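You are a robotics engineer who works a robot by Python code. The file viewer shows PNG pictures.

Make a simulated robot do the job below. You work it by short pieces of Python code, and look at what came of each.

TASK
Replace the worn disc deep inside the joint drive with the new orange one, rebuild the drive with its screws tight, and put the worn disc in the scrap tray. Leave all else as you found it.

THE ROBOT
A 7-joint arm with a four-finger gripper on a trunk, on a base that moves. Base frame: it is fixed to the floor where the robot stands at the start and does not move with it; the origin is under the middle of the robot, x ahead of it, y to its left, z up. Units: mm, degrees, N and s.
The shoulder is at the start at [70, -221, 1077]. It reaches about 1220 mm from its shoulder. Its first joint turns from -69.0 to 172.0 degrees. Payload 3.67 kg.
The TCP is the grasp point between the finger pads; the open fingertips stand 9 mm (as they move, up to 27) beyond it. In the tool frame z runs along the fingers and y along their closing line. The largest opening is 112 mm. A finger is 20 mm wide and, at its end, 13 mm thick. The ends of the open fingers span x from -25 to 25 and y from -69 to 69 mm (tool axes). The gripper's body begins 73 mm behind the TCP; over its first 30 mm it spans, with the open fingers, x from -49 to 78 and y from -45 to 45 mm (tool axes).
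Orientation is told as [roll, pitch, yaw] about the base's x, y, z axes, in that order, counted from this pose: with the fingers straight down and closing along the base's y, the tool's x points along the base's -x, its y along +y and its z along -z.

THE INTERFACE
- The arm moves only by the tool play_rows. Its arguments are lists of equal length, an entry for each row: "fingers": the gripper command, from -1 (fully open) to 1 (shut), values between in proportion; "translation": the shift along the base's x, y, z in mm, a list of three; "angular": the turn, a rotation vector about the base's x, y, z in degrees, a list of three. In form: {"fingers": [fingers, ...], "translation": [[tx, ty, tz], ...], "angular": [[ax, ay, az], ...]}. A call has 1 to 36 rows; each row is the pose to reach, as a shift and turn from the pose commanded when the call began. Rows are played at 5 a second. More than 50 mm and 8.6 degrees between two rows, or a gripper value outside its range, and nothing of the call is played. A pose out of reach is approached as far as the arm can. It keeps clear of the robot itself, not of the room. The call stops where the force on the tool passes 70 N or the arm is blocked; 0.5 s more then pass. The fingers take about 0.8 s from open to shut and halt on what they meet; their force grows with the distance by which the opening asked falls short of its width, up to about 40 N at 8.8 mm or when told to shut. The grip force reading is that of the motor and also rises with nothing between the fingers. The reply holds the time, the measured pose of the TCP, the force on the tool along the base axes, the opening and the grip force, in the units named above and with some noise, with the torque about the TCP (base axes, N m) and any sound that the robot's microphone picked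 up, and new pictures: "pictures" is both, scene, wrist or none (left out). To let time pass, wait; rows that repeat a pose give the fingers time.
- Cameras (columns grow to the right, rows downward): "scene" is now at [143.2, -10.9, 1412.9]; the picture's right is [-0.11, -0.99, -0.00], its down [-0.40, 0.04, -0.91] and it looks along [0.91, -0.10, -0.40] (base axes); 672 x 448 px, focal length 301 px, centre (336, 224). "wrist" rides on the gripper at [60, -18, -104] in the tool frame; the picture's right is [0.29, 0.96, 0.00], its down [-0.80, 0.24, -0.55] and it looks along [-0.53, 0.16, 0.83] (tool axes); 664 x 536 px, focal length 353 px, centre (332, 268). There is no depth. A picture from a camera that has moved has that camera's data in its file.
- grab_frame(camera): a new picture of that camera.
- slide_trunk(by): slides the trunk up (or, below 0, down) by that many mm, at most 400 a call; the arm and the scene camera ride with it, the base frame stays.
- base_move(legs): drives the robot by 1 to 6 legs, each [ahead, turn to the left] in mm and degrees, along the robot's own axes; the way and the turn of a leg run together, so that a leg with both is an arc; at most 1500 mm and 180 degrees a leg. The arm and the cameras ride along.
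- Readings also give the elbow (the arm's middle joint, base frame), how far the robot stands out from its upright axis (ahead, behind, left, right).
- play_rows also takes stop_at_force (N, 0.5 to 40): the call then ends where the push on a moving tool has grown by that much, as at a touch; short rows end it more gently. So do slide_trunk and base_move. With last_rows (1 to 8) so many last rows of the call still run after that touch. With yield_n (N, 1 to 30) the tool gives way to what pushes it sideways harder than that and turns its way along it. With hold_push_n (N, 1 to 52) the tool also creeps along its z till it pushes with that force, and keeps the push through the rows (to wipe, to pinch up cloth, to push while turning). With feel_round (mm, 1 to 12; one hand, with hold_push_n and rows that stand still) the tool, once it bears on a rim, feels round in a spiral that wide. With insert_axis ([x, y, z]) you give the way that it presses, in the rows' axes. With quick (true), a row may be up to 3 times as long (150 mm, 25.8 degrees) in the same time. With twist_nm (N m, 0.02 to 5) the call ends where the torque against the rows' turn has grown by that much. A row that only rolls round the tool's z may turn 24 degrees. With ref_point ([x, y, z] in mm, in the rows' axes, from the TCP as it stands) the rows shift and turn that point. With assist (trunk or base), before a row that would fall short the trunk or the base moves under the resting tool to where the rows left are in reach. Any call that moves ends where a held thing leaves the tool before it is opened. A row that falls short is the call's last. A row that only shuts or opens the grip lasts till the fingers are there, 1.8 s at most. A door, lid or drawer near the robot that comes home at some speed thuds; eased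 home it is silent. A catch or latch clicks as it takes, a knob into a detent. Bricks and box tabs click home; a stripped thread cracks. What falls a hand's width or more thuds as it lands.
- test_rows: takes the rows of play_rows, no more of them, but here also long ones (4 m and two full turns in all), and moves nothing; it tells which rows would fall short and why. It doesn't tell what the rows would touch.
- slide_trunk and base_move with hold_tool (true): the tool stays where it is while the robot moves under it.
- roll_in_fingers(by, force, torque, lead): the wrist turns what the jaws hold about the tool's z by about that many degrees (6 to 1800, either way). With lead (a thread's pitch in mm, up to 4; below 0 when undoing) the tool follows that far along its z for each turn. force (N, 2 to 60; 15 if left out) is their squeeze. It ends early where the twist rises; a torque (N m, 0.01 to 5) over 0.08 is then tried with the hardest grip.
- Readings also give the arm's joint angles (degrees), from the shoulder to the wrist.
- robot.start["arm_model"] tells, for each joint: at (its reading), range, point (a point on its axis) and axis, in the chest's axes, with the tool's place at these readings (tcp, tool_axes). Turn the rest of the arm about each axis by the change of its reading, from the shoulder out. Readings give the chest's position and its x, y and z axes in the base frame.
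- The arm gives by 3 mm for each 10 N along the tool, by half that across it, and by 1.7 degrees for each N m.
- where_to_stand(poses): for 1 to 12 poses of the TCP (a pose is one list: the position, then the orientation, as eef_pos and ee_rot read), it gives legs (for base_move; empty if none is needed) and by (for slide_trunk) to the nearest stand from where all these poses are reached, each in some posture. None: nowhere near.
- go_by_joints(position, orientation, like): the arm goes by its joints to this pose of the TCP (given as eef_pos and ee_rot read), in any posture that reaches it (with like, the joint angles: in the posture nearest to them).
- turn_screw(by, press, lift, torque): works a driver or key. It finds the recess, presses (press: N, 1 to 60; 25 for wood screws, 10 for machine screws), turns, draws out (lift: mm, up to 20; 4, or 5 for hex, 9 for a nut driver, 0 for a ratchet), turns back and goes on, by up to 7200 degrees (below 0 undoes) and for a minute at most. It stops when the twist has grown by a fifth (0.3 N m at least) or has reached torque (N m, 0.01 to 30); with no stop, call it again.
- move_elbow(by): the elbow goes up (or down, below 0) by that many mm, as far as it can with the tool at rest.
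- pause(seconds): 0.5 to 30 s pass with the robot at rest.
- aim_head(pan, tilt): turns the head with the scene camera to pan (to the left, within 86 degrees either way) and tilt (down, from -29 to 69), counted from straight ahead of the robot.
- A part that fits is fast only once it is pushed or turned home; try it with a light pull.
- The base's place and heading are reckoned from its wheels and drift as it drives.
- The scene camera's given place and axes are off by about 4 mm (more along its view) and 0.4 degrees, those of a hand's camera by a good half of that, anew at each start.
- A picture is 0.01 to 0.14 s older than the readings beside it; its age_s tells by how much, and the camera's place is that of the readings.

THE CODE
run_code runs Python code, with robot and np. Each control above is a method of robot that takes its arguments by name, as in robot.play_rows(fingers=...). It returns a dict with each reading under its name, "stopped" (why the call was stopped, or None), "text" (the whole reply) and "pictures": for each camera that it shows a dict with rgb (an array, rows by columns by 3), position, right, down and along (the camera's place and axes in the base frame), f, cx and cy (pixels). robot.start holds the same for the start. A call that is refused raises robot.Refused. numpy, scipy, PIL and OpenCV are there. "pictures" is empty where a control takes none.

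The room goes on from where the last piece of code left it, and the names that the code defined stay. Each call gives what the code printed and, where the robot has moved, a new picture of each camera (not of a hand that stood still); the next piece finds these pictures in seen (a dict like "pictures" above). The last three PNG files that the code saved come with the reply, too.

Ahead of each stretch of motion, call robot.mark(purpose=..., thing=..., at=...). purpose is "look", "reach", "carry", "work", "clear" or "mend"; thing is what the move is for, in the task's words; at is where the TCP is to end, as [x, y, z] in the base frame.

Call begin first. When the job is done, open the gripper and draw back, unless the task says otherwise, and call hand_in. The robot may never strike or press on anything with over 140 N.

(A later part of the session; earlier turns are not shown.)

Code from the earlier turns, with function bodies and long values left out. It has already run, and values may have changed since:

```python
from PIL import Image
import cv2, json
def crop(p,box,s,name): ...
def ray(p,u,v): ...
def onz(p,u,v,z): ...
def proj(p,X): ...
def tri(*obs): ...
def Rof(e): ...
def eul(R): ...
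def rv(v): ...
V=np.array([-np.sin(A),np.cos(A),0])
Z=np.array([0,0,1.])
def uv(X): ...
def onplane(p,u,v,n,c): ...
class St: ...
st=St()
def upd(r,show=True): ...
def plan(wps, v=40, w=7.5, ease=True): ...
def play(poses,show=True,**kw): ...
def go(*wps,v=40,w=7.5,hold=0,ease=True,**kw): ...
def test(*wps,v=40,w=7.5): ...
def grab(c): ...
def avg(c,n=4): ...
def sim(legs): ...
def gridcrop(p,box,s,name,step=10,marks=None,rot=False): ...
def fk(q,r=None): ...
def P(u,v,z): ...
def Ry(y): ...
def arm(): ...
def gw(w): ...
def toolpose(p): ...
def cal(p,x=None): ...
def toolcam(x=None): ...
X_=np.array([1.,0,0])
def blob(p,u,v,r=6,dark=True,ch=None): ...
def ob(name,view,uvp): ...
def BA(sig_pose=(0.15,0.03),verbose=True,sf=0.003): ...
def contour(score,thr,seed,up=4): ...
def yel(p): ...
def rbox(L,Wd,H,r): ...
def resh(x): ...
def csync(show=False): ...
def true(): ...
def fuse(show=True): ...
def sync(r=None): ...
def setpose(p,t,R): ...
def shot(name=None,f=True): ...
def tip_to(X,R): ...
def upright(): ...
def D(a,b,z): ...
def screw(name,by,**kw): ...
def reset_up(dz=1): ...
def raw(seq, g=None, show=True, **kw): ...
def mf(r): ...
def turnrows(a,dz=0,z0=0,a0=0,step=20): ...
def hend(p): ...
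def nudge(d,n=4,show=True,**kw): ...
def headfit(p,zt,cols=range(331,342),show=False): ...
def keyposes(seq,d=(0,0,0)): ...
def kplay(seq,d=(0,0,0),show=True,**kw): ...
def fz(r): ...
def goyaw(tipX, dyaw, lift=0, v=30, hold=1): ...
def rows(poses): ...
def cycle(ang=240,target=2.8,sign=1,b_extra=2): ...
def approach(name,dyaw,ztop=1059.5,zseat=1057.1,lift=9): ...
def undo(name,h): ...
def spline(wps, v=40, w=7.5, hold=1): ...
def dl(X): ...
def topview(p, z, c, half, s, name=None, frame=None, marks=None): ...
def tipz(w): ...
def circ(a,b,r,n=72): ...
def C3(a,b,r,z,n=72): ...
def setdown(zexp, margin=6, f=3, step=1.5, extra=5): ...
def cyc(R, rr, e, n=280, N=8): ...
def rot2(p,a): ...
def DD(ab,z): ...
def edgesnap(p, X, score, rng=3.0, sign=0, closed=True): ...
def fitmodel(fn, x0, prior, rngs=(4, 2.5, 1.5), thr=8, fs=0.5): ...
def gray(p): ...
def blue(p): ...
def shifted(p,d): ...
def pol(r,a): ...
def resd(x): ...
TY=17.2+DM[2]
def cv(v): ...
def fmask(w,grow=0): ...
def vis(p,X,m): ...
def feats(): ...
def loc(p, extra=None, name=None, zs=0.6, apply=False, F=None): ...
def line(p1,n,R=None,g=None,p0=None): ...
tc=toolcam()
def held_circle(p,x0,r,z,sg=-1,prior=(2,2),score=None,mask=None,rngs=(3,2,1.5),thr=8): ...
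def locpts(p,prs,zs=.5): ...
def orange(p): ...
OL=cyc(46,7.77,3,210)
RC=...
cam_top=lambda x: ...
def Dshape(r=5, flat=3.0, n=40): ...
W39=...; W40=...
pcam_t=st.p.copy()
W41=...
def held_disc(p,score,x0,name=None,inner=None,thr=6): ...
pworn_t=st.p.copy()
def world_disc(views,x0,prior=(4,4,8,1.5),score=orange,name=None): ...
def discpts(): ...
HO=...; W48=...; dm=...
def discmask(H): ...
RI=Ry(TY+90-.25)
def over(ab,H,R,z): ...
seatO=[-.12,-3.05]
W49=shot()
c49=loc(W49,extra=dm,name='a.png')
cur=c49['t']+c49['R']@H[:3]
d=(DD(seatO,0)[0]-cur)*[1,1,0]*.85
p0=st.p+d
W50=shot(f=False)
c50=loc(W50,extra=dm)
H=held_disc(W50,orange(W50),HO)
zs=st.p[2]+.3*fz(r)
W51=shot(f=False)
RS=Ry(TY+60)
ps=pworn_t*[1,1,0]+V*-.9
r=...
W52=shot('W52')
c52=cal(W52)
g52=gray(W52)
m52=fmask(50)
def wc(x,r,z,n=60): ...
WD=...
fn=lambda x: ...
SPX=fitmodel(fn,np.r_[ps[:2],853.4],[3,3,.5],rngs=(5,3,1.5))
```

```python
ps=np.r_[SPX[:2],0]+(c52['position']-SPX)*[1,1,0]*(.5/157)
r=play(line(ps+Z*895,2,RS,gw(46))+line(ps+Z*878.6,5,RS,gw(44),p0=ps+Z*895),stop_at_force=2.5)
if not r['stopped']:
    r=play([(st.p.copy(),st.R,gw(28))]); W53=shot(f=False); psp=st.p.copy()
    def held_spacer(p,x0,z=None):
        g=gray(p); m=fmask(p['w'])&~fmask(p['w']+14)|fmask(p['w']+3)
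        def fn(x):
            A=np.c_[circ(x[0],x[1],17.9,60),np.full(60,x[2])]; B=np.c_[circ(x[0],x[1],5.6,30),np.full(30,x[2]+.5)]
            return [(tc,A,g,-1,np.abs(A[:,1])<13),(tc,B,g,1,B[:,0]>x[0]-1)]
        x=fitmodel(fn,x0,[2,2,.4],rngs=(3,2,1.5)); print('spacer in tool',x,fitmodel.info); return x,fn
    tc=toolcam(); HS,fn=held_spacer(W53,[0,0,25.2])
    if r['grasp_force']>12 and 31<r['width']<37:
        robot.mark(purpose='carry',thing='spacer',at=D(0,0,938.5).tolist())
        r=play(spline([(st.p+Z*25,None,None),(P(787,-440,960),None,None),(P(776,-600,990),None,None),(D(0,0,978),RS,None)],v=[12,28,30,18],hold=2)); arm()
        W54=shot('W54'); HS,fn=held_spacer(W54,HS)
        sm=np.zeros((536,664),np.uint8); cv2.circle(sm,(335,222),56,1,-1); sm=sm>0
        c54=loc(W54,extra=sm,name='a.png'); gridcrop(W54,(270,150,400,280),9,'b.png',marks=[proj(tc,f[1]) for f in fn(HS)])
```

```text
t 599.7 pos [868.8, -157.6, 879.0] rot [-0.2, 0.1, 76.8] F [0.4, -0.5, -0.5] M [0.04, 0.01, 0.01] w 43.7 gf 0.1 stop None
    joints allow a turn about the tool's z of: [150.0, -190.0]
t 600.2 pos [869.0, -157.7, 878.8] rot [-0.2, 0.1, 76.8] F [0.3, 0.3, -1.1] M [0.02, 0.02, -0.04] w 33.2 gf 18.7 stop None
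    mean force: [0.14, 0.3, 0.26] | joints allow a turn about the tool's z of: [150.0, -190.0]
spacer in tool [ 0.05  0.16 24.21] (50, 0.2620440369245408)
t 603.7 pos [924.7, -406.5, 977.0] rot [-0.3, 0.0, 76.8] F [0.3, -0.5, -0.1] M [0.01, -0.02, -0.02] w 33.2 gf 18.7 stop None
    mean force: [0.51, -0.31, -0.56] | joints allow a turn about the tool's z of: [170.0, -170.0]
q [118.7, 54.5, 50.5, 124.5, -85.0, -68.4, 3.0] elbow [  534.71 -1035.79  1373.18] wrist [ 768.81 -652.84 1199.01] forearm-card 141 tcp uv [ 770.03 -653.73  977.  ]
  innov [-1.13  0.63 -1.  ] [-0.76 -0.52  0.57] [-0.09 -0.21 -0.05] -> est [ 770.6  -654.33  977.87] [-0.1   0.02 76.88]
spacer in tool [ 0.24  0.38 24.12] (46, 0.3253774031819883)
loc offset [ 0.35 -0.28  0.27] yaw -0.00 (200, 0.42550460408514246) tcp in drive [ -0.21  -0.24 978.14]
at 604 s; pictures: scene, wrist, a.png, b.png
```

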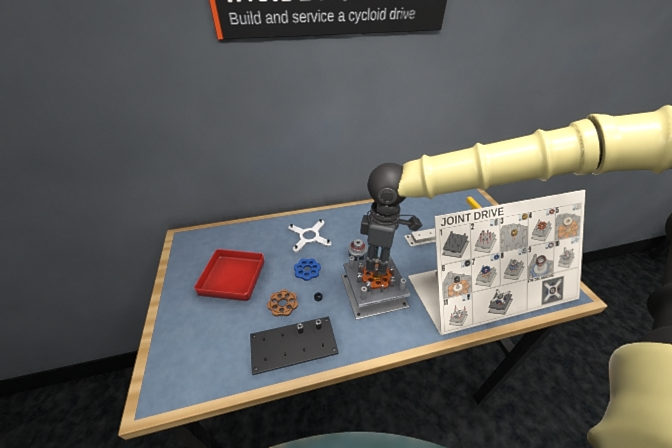

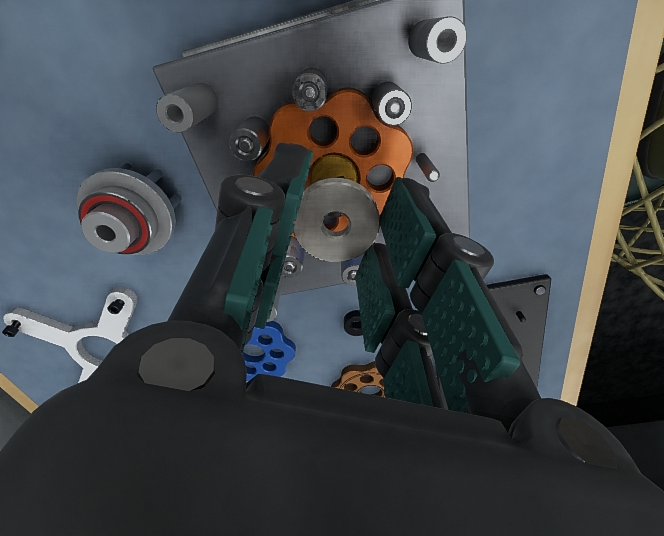

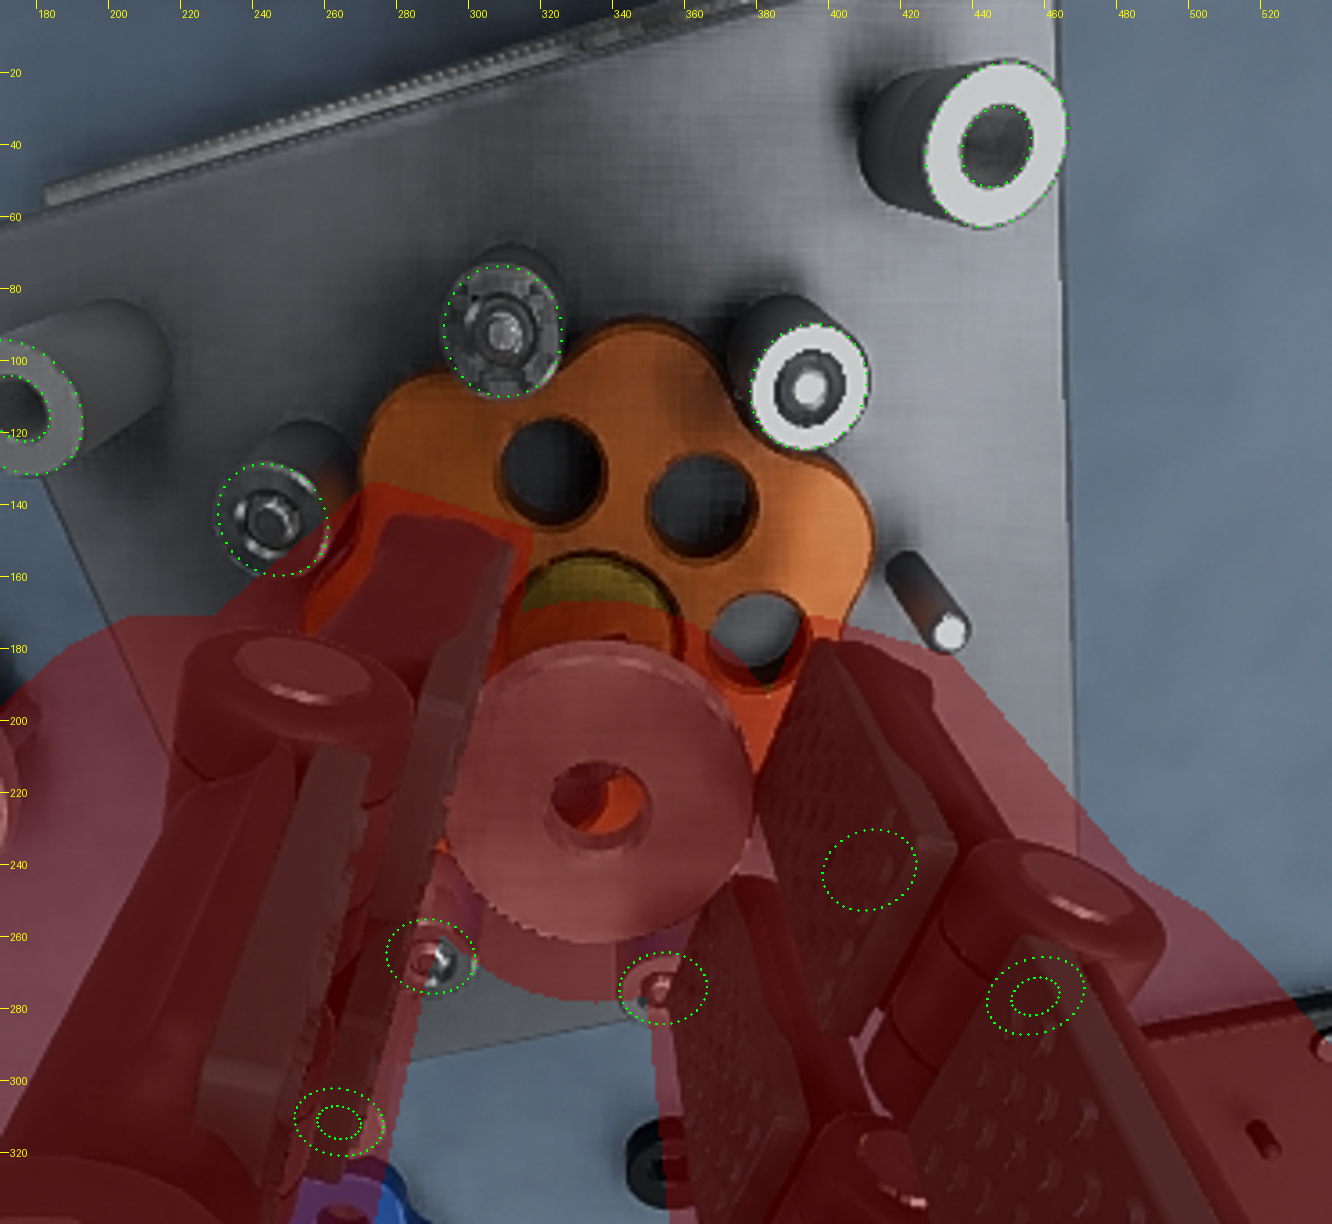

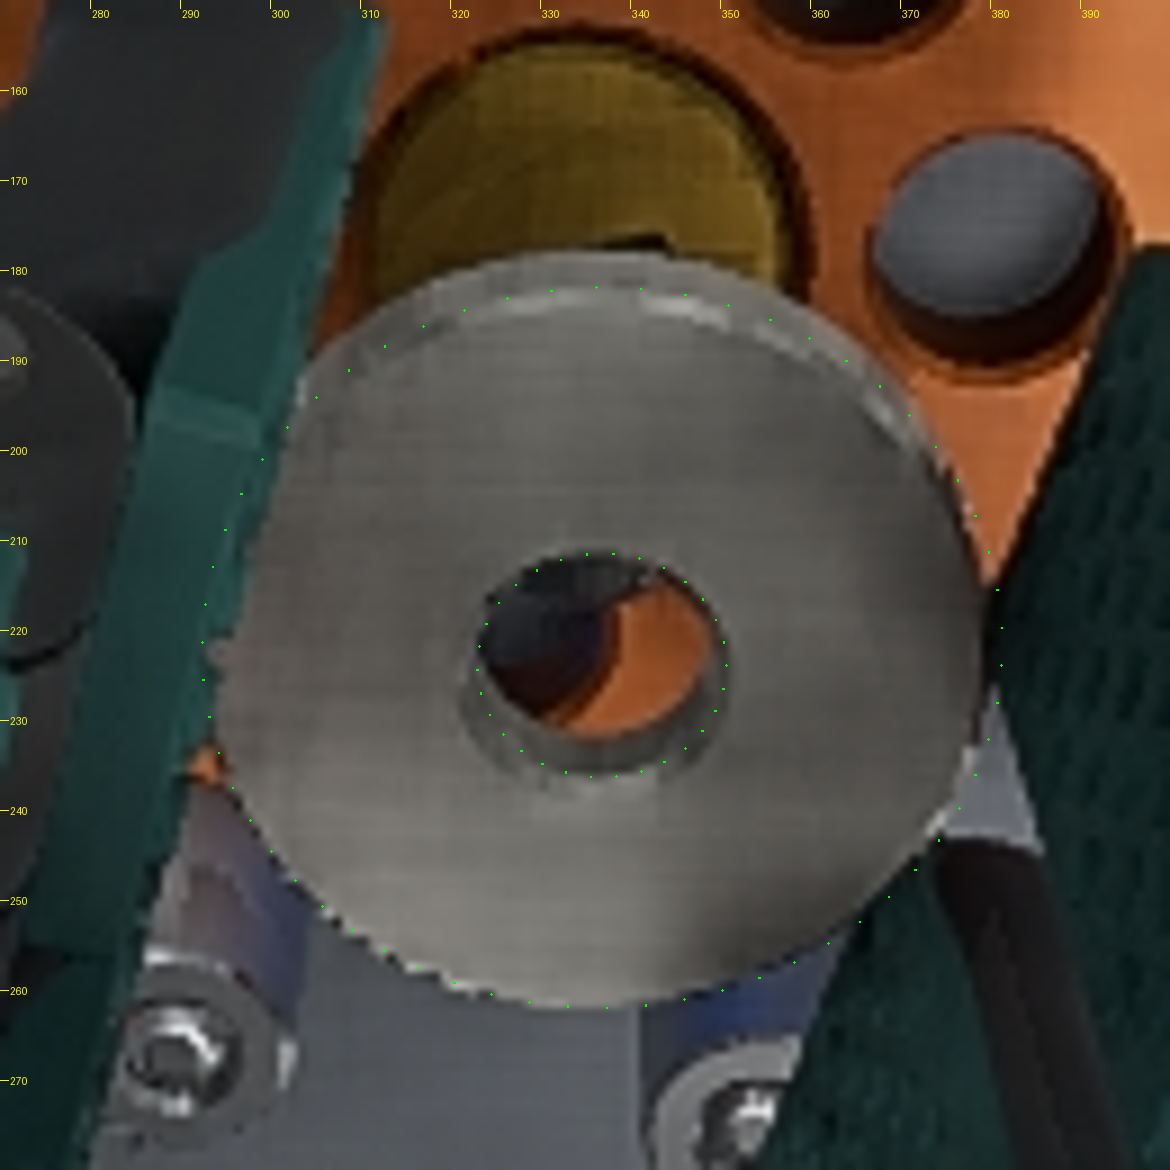

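```python
c54=loc(W54,extra=sm,apply=True)
p0=over([0,-.2],[.1,.2],RS,0)
r=play([(p0+Z*z,RS,st.g) for z in [975,972,970,968.5,967,965.5,964,962]+list(np.arange(959.5,938,-2.5))+[938,937.3,937,937,937]],stop_at_force=3.5); print(mf(r),uv(st.p))
W55=shot(f=False); gridcrop(W55,(230,100,440,310),5.5,'a.png',20)
```

```text
loc offset [ 0.35 -0.28  0.27] yaw -0.00 (200, 0.42550460408514246) tcp in drive [ -0.21  -0.24 978.14]
t 608.3 pos [924.9, -407.8, 938.6] rot [-0.1, 0.0, 76.8] F [-0.2, -0.4, 1.8] M [0.03, -0.04, 0.02] w 33.2 gf 18.5 stop stopped in row 20: the force on the tool changed by as much as was asked; the commanded pose now lies on the row's line, as far along as the tool got
    joints allow a turn about the tool's z of: [170.0, -170.0] | stopped in row 20: the force on the tool changed by as much as was asked; the commanded pose now lies on the row's line, as far along as the tool got
[-0.2 -0.4  1.8] [ 770.35 -655.58  938.36]
at 608 s; pictures: scene, wrist, a.png
```

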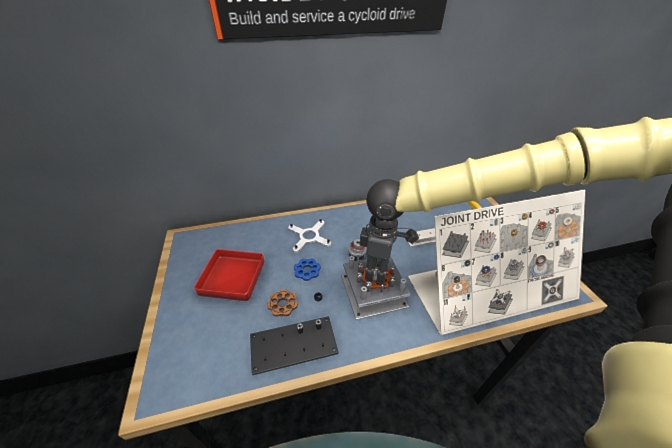

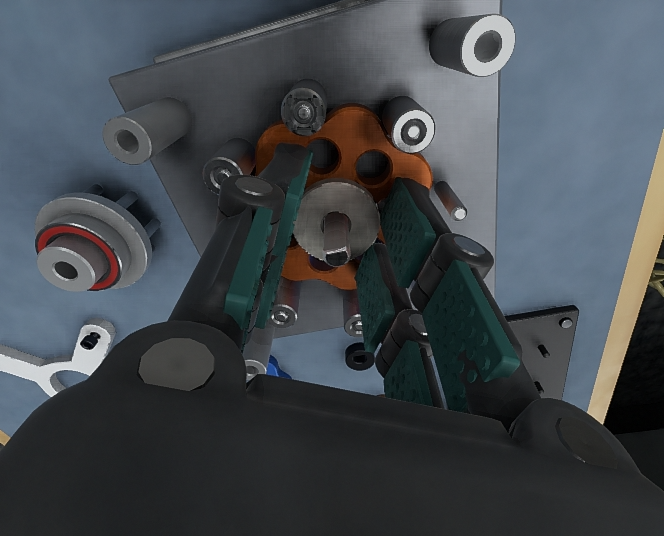

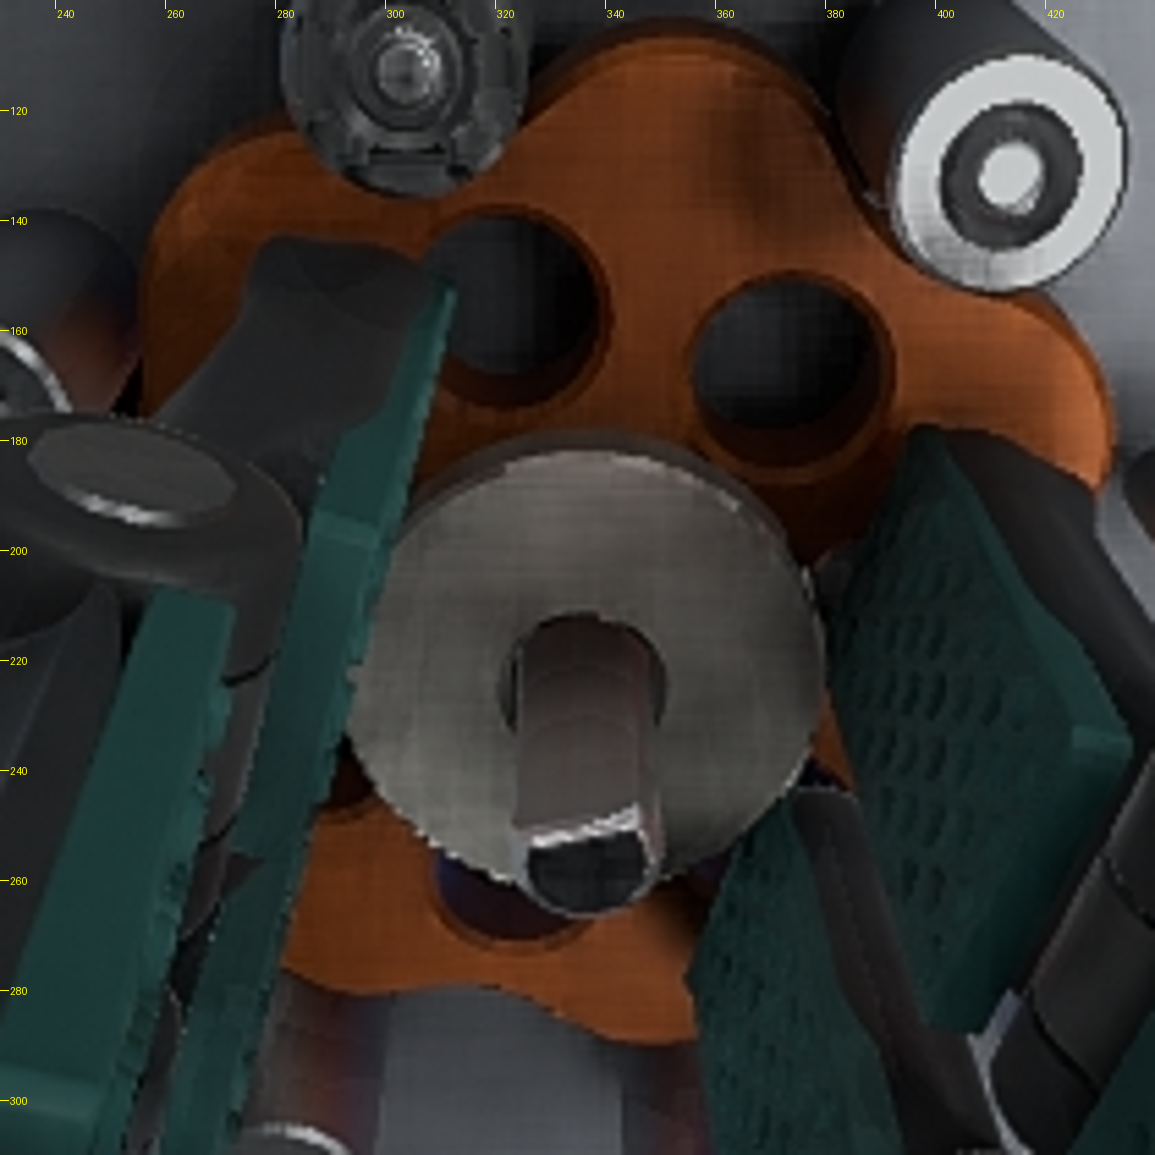

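```python
st.p=p0+Z*938.2; st.R=RS; st.var=.1; st.rvar=.003; st.lastp=st.p.copy(); st.g=gw(28)
robot.mark(purpose='clear',thing='spacer',at=(st.p+Z*40).tolist())
r=play([(st.p.copy(),st.R,gw(40))],show=False)
robot.mark(purpose='reach',thing='black cam',at=pcam_t.tolist())
r=play(spline([(st.p+Z*18,None,None),(st.p+Z*42,None,None),(P(780,-560,978),Ry(TY+38),gw(38)),(P(785,-503,935),RC,gw(36)),(pcam_t*[1,1,0]+Z*892,RC,gw(34))],v=[9,14,28,26,16],hold=2)); arm()
W56=shot('W56'); c56=cal(W56); g56=gray(W56)
def sil(c,x,r,z0,z1,n=72):
    # outline of an upright cylinder as seen by camera c
    A=wc(x,r,z0,n);B=wc(x,r,z1,n); v=c['position'][:2]-np.array(x[:2]); d=circ(0,0,1,n)@v
    return np.where((d>r)[:,None],A,B)
fn=lambda x:[(c56,sil(c56,x,11.7,837.6,846.8),g56,1,None)]
CX=fitmodel(fn,pcam_t[:2],[3,3],rngs=(5,3,1.5),thr=4); print(uv(np.r_[CX,0]),uv(pcam_t),fitmodel.info)
im=dict(W56); im['rgb']=(255*(W56['rgb']/255.)**.5).astype(np.uint8)
gridcrop(im,(280,150,390,250),10,'a.png',marks=[proj(c56,fn(CX)[0][1])])
```

```text
t 612.3 pos [895.0, -255.0, 892.3] rot [0.1, -0.1, 39.1] F [0.1, -0.3, -0.7] M [-0.02, -0.03, -0.01] w 34.2 gf 0.1 stop None
    mean force: [0.16, -0.24, -0.2] | joints allow a turn about the tool's z of: [200.0, -220.0]
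q [109.3, 33.8, 51.4, 118.8, -88.3, -58.5, 56.4] elbow [ 669.97 -894.94 1363.41] wrist [ 784.58 -499.65 1113.65] forearm-card 159 tcp uv [ 784.85 -500.06  892.3 ]
  innov [-0.05 -0.05  0.3 ] [-0.44  0.16  0.42] [ 0.07  0.06 -0.24] -> est [ 784.8  -499.99  892.15] [ 0.03  0.   39.32]
[ 785.92 -499.37    0.  ] [ 784.9  -500.02  868.2 ] (74, 0.36150980608138394)
at 612 s; pictures: scene, wrist, a.png
```

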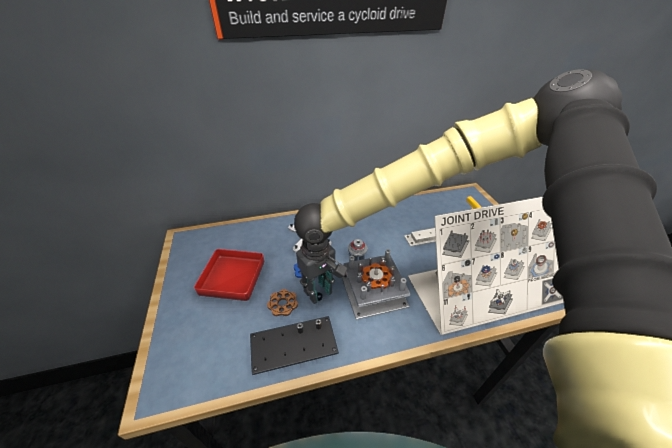

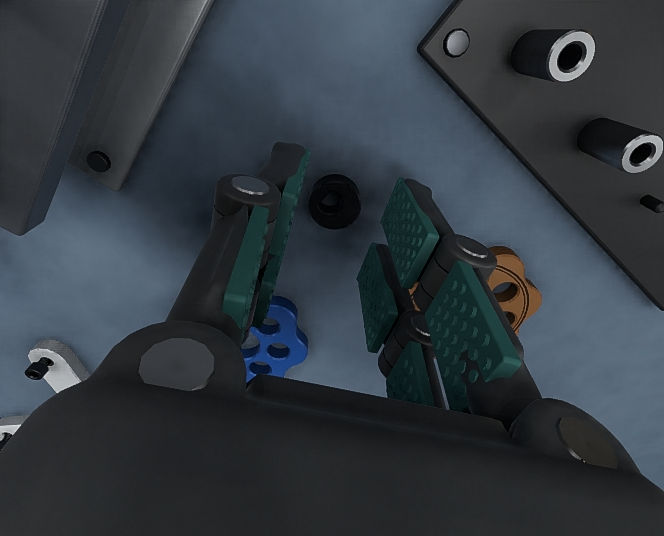

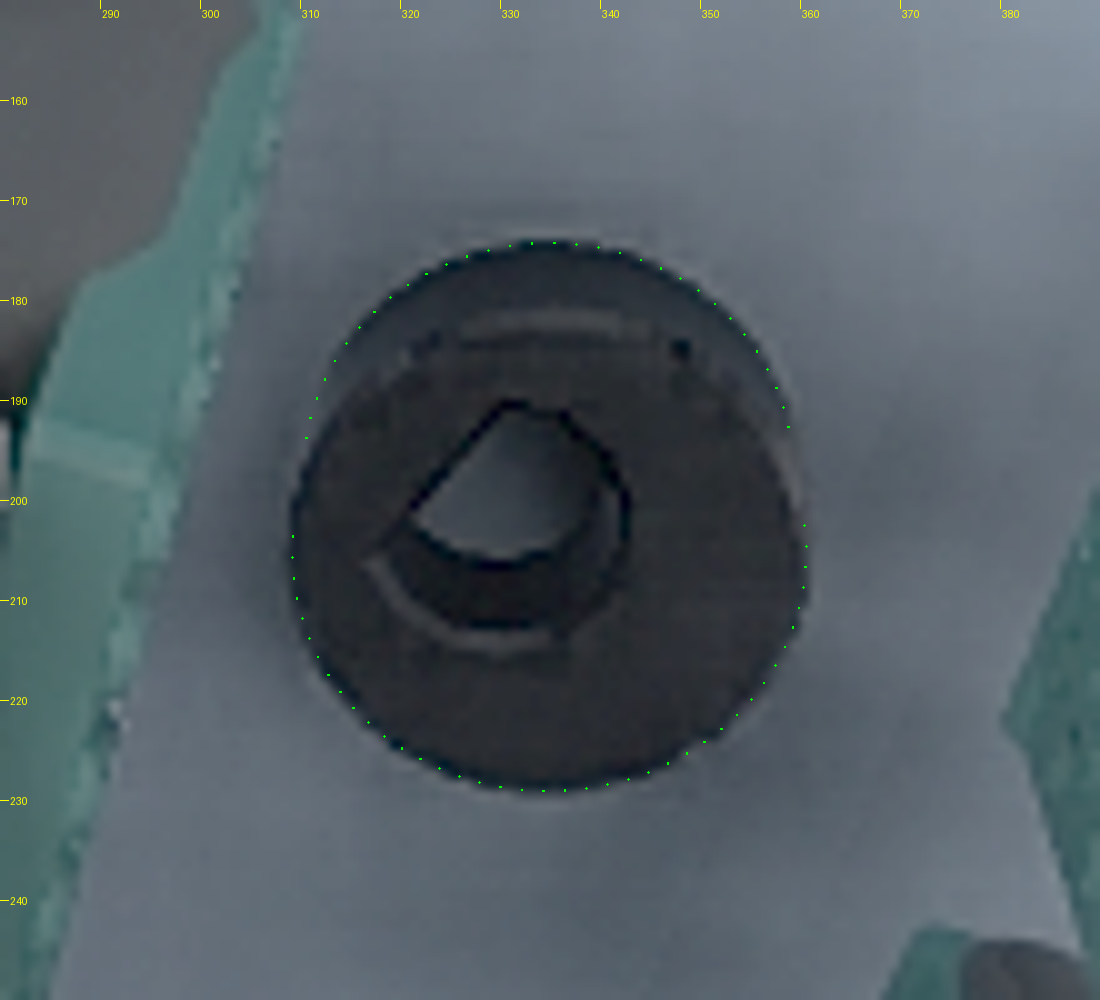

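```python
c41=cal(W41); C41=fitmodel(lambda x:[(c41,sil(c41,x,11.7,837.6,846.8),gray(W41),1,None)],pcam_t[:2],[3,3],rngs=(5,3,1.5),thr=3)
rel=(C41-c41['t'][:2]); print('rel',uv(np.r_[rel,0]),fitmodel.info)
pg_=np.r_[CX-rel*.7,0]
r=play(line(pg_+Z*884,2,RC,gw(32))+line(pg_+Z*868.8,4,RC,gw(30),p0=pg_+Z*884),stop_at_force=2.5)
if not r['stopped']:
    r=play([(st.p.copy(),st.R,1.)]); W57=shot(f=False)
    if r['grasp_force']>20 and 19<r['width']<24:
        robot.mark(purpose='carry',thing='black cam',at=D(.4,2.7,944.5).tolist())
        r=play(spline([(st.p+Z*30,None,None),(P(784,-520,965),None,None),(P(776,-620,990),None,None),(D(.5,2.7,977.7),RC,None)],v=[14,28,28,16],hold=2)); arm()
        W58=shot('W58'); c58=loc(W58)
        def br(w): q=dict(w); q['rgb']=(255*(w['rgb']/255.)**.6).astype(np.uint8); return q
        Image.fromarray(np.hstack([np.array(gridcrop(br(w),(300,160,380,265),9,'a.png',10)) for w in (W40,W58)])).save('a.png')
```

```text
rel [0.85 1.05 0.  ] (67, 0.36834046467457854)
t 614.0 pos [894.9, -253.9, 868.5] rot [0.1, 0.1, 39.4] F [0.4, 0.5, 0.2] M [-0.01, 0.01, -0.04] w 29.8 gf 0.0 stop None
    joints allow a turn about the tool's z of: [110.0, -220.0]
t 614.8 pos [894.2, -254.1, 868.5] rot [0.1, 0.1, 39.4] F [-0.6, -0.9, 1.3] M [0.0, 0.01, 0.0] w 22.6 gf 39.9 stop None
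    mean force: [-0.1, -0.09, 0.49] | joints allow a turn about the tool's z of: [110.0, -220.0]
t 617.9 pos [925.6, -404.4, 978.8] rot [0.2, 0.1, 39.4] F [0.2, 0.7, -0.7] M [-0.03, 0.03, 0.03] w 22.6 gf 39.4 stop None
    mean force: [-0.23, 0.02, -0.5] | joints allow a turn about the tool's z of: [130.0, -210.0]
q [120.2, 53.5, 48.8, 124.3, -83.8, -67.1, 40.1] elbow [  537.92 -1031.19  1382.38] wrist [ 771.39 -651.67 1200.01] forearm-card 143 tcp uv [ 771.49 -651.98  978.8 ]
  innov [-0.15 -0.32  1.1 ] [-0.14 -0.76  0.24] [0.1  0.15 0.06] -> est [ 771.58 -651.91  978.01] [ 0.06  0.02 39.42]
loc offset [-0.03 -0.32  0.32] yaw 0.05 (211, 0.3391767304964949) tcp in drive [  0.4    2.13 978.32]
at 618 s; pictures: scene, wrist, a.png
```

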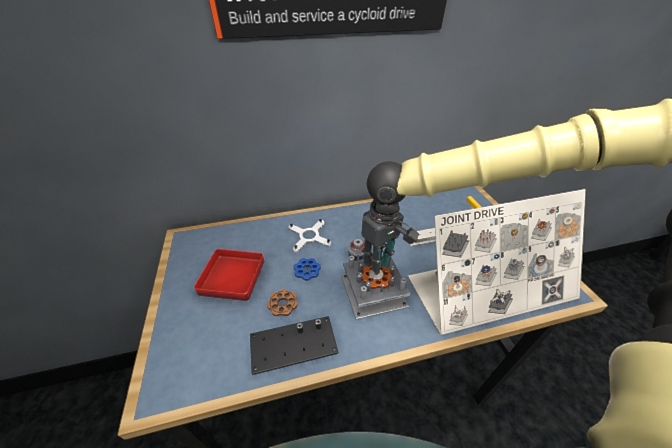

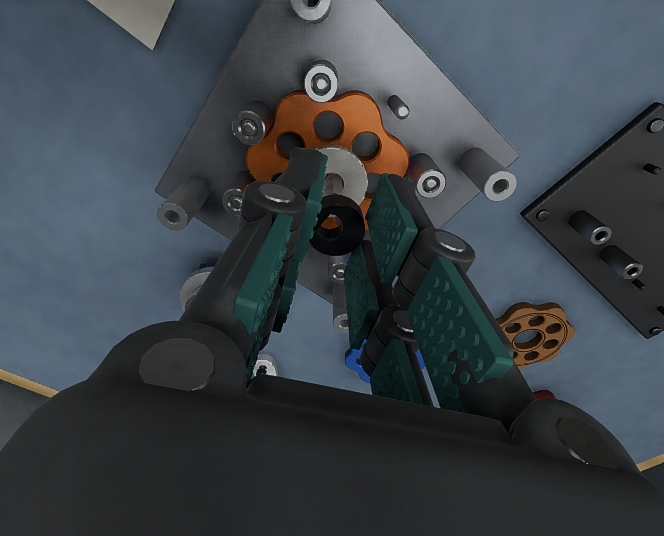

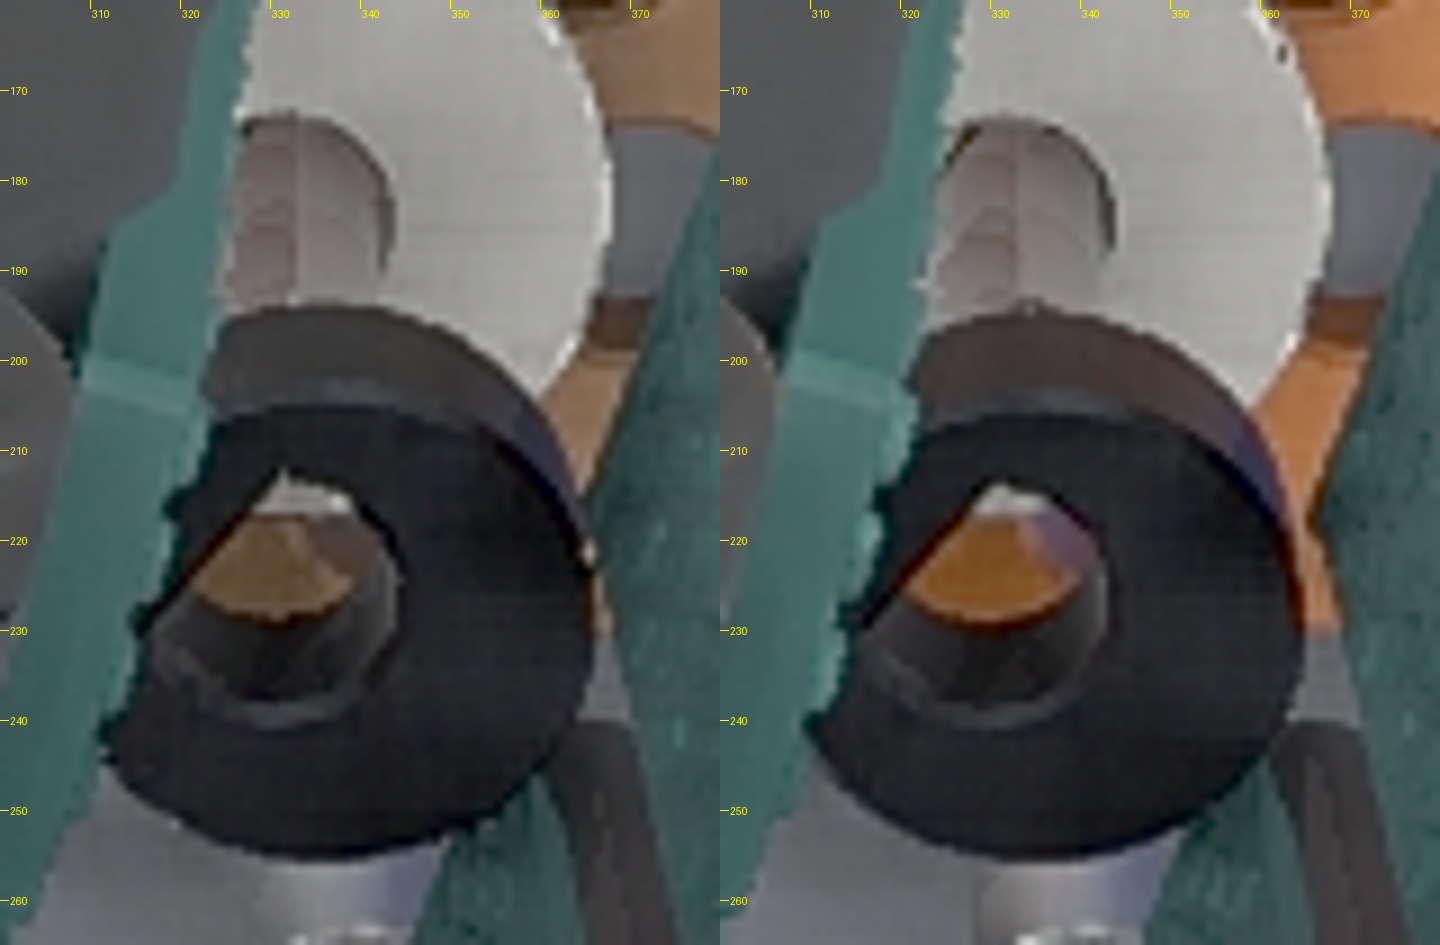

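```python
c58=loc(W58,apply=True)
p0=D(.5,2.55,0)+(RC@[.25,.3,0])*[1,1,0]
r=play([(p0+Z*z,RC,st.g) for z in [975,972,970,968.5,967,965.5,964,962]+list(np.arange(959.5,945,-2.5))+[945,944.2,943.6,943.6,943.6]],stop_at_force=3.5); print(mf(r),uv(st.p))
W59=shot(f=False); Image.fromarray(np.hstack([np.array(gridcrop(br(w),(290,160,390,265),7,'a.png',10)) for w in (W39,W59)])).save('a.png')
```

```text
loc offset [-0.03 -0.32  0.32] yaw 0.05 (211, 0.3391767304964949) tcp in drive [  0.4    2.13 978.32]
t 619.9 pos [924.1, -404.2, 968.4] rot [0.1, 0.2, 39.4] F [-1.1, -2.3, 1.5] M [-0.1, 0.02, -0.01] w 22.6 gf 40.2 stop stopped in row 7: the force on the tool changed by as much as was asked; the commanded pose now lies on the row's line, as far along as the tool got
    joints allow a turn about the tool's z of: [130.0, -210.0] | stopped in row 7: the force on the tool changed by as much as was asked; the commanded pose now lies on the row's line, as far along as the tool got
[-1.1 -2.3  1.5] [ 770.55 -651.56  967.66]
at 620 s; pictures: scene, wrist, a.png
```

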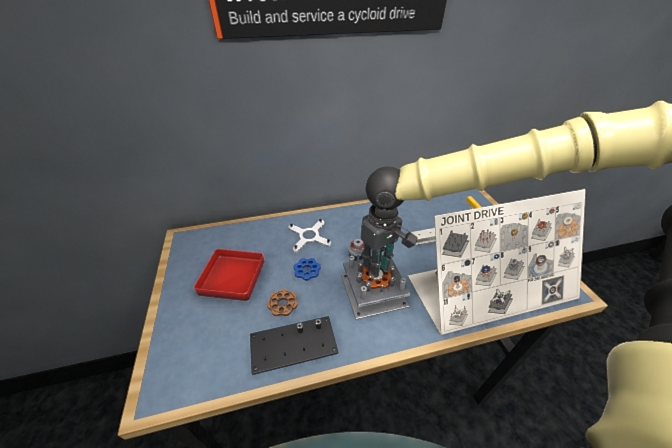

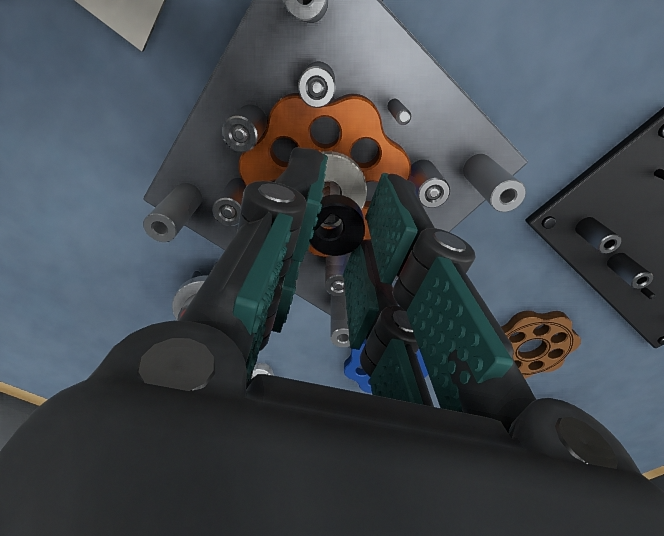

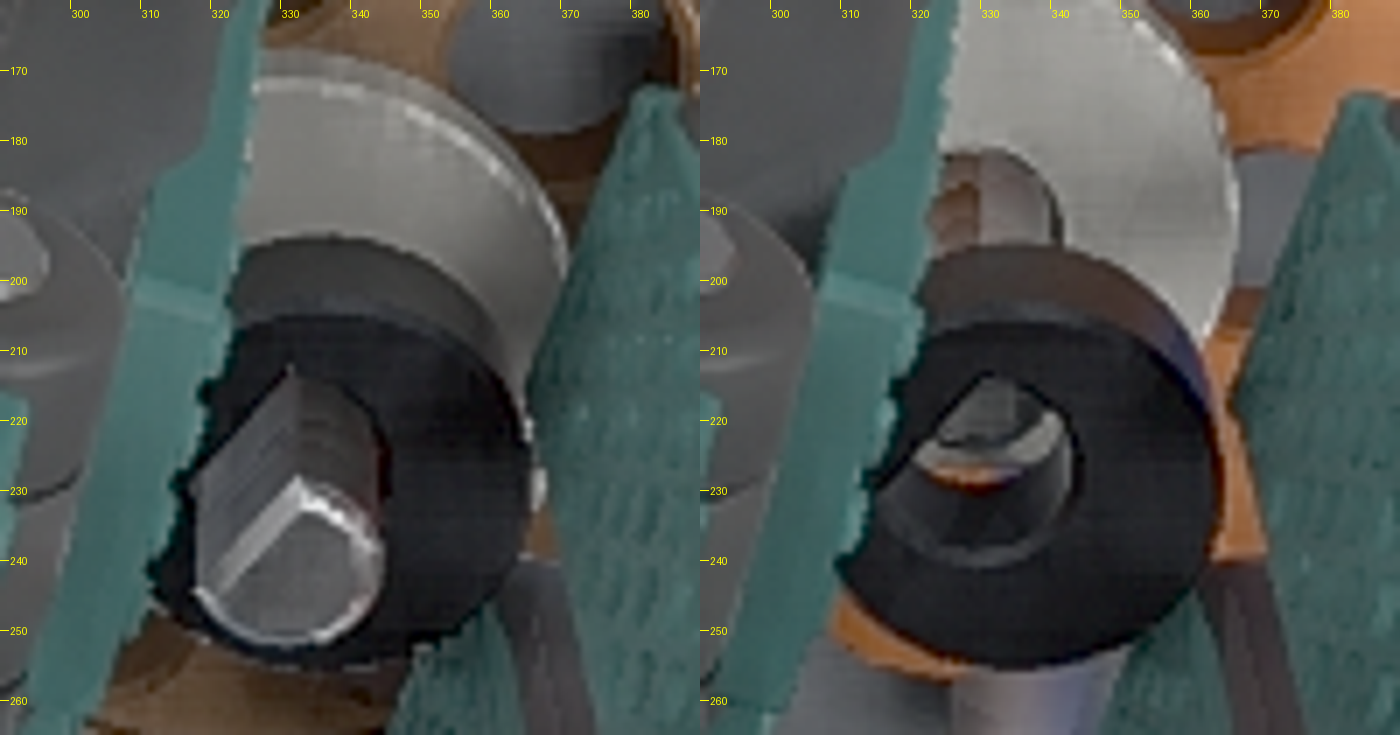

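```python
st.p=p0+Z*967.8; st.R=RC; st.var=.1; st.rvar=.003; st.lastp=st.p.copy()
p0=p0+(RC@[.6,-.4,0])*[1,1,0]
r=play([(p0+Z*z,RC,st.g) for z in [967.6,966.5,965,963.5,962,962,962]],stop_at_force=5); print(mf(r)@RC)
if not r['stopped']:
    p0=p0+mf(r)*[1,1,0]*.15
    r=play([(p0+Z*z,RC,st.g) for z in list(np.arange(959.5,945,-2.5))+[945,944.2,943.6,943.6,943.6]],stop_at_force=3.5); print(mf(r),uv(st.p))
W59=shot(f=False); Image.fromarray(np.hstack([np.array(gridcrop(br(w),(290,160,390,265),7,'a.png',10)) for w in (W39,W59)])).save('a.png')
```

```text
t 621.3 pos [924.2, -403.9, 967.1] rot [0.2, 0.1, 39.4] F [-1.6, -1.0, 0.5] M [-0.07, 0.05, -0.01] w 22.6 gf 39.7 stop stopped in row 5: the force on the tool changed by as much as was asked; the commanded pose now lies on the row's line, as far along as the tool got
    joints allow a turn about the tool's z of: [130.0, -210.0] | stopped in row 5: the force on the tool changed by as much as was asked; the commanded pose now lies on the row's line, as far along as the tool got
[ 1.87  0.24 -0.5 ]
at 621 s; pictures: scene, wrist, a.png
```

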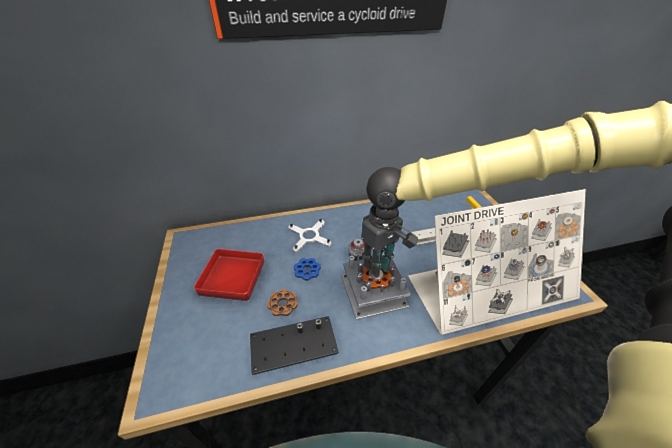

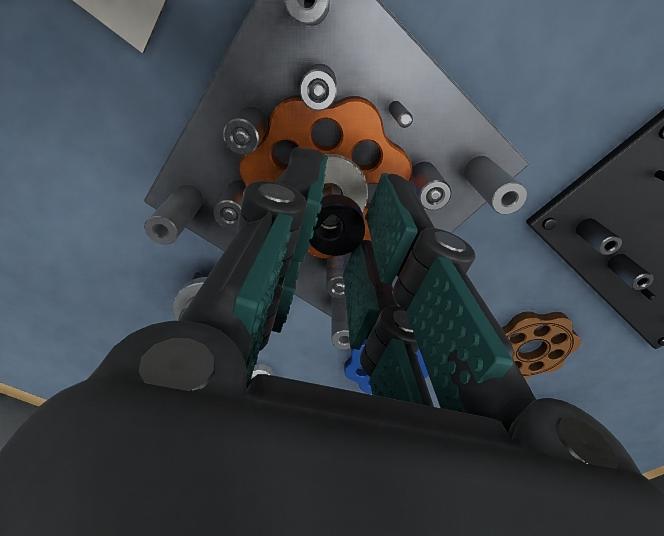

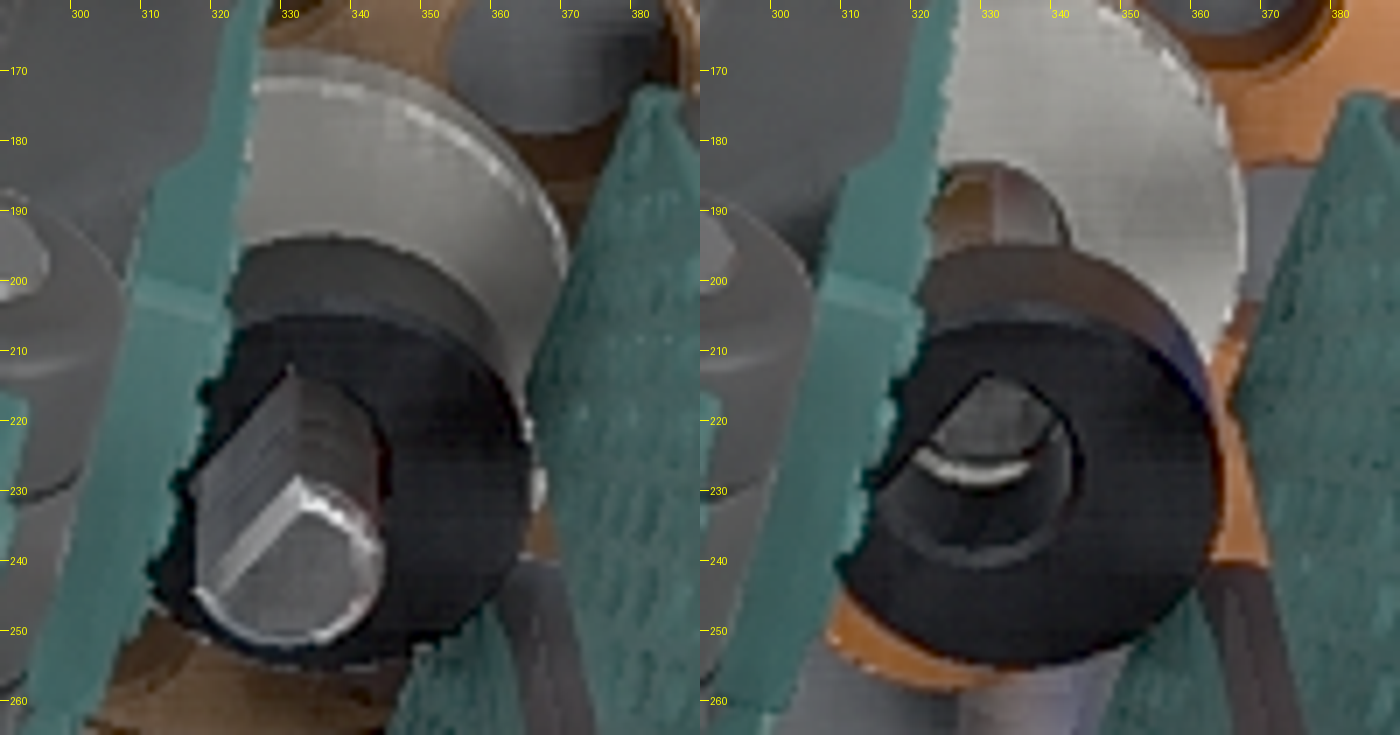

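```python
c59=loc(setpose(W59,p0+Z*967,RC)); 
def held_cam(p,x0=(0,0,21.5)):
    g=gray(br(p))
    def fn(x):
        S=sil(tc,x,11.7,x[2]+9.2,x[2]+.7); return [(tc,S,g,1,np.abs(S[:,1]-x[1])<8.5)]
    x=fitmodel(fn,x0,[2,2,.01],rngs=(3,2,1.5),thr=6); print('cam in tool',x,fitmodel.info); return x
for w in (W39,W40,W58,W59): held_cam(w)
A_=np.array(gridcrop(br(W59),(308,200,352,250),18,'a.png',5)); B_=np.array(gridcrop(br(W40),(308,200,352,250),18,'a.png',5)); Image.fromarray(np.hstack([B_,A_])).save('a.png')
```

```text
loc offset [-0.44  0.06 -0.31] yaw 0.04 (201, 0.4464255483619313) tcp in drive [ -0.69   2.2  966.69]
cam in tool [-0.99  0.49 21.5 ] (41, 0.4919942120387165)
cam in tool [-0.99  0.62 21.5 ] (41, 0.49375272626624717)
cam in tool [-1.58  0.45 21.5 ] (41, 0.36000023766667005)
cam in tool [-1.52  0.34 21.5 ] (41, 0.3793245333822317)
at 621 s; pictures: a.png
```

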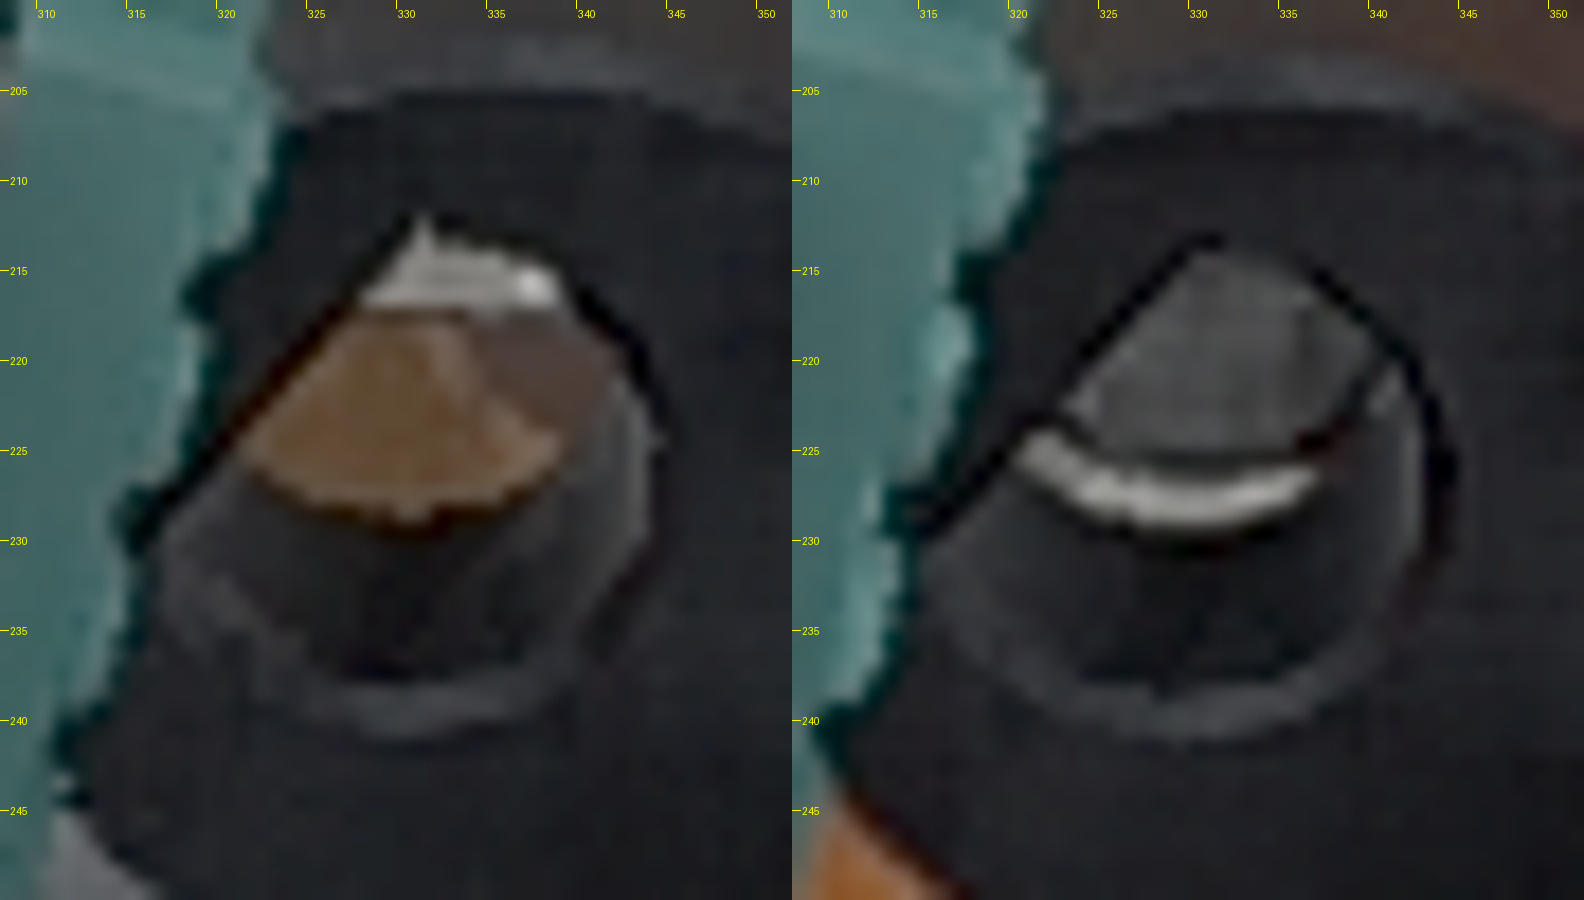

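```python
st.p=p0+Z*967.1; st.R=RC; st.var=.1; st.rvar=.003; st.lastp=st.p.copy()
p0=p0+(RC@[.5,0,0])*[1,1,0]
r=play([(p0+Z*z,RC,st.g) for z in [967,966.3,965.5,964.8,964.8,964.8,964.8]]); print(mf(r)@RC,r['moment'])
W59=shot(f=False); gridcrop(br(W59),(308,200,352,250),18,'a.png',5)
```

```text
t 622.8 pos [923.2, -404.4, 964.5] rot [0.2, 0.1, 39.4] F [0.1, -0.5, 0.9] M [0.04, -0.02, -0.06] w 22.6 gf 39.5 stop None
    mean force: [0.12, -0.29, -0.52] | joints allow a turn about the tool's z of: [130.0, -210.0]
[ 0.09 -0.3   0.52] [0.04, -0.02, -0.06]
at 623 s; pictures: scene, wrist, a.png
```

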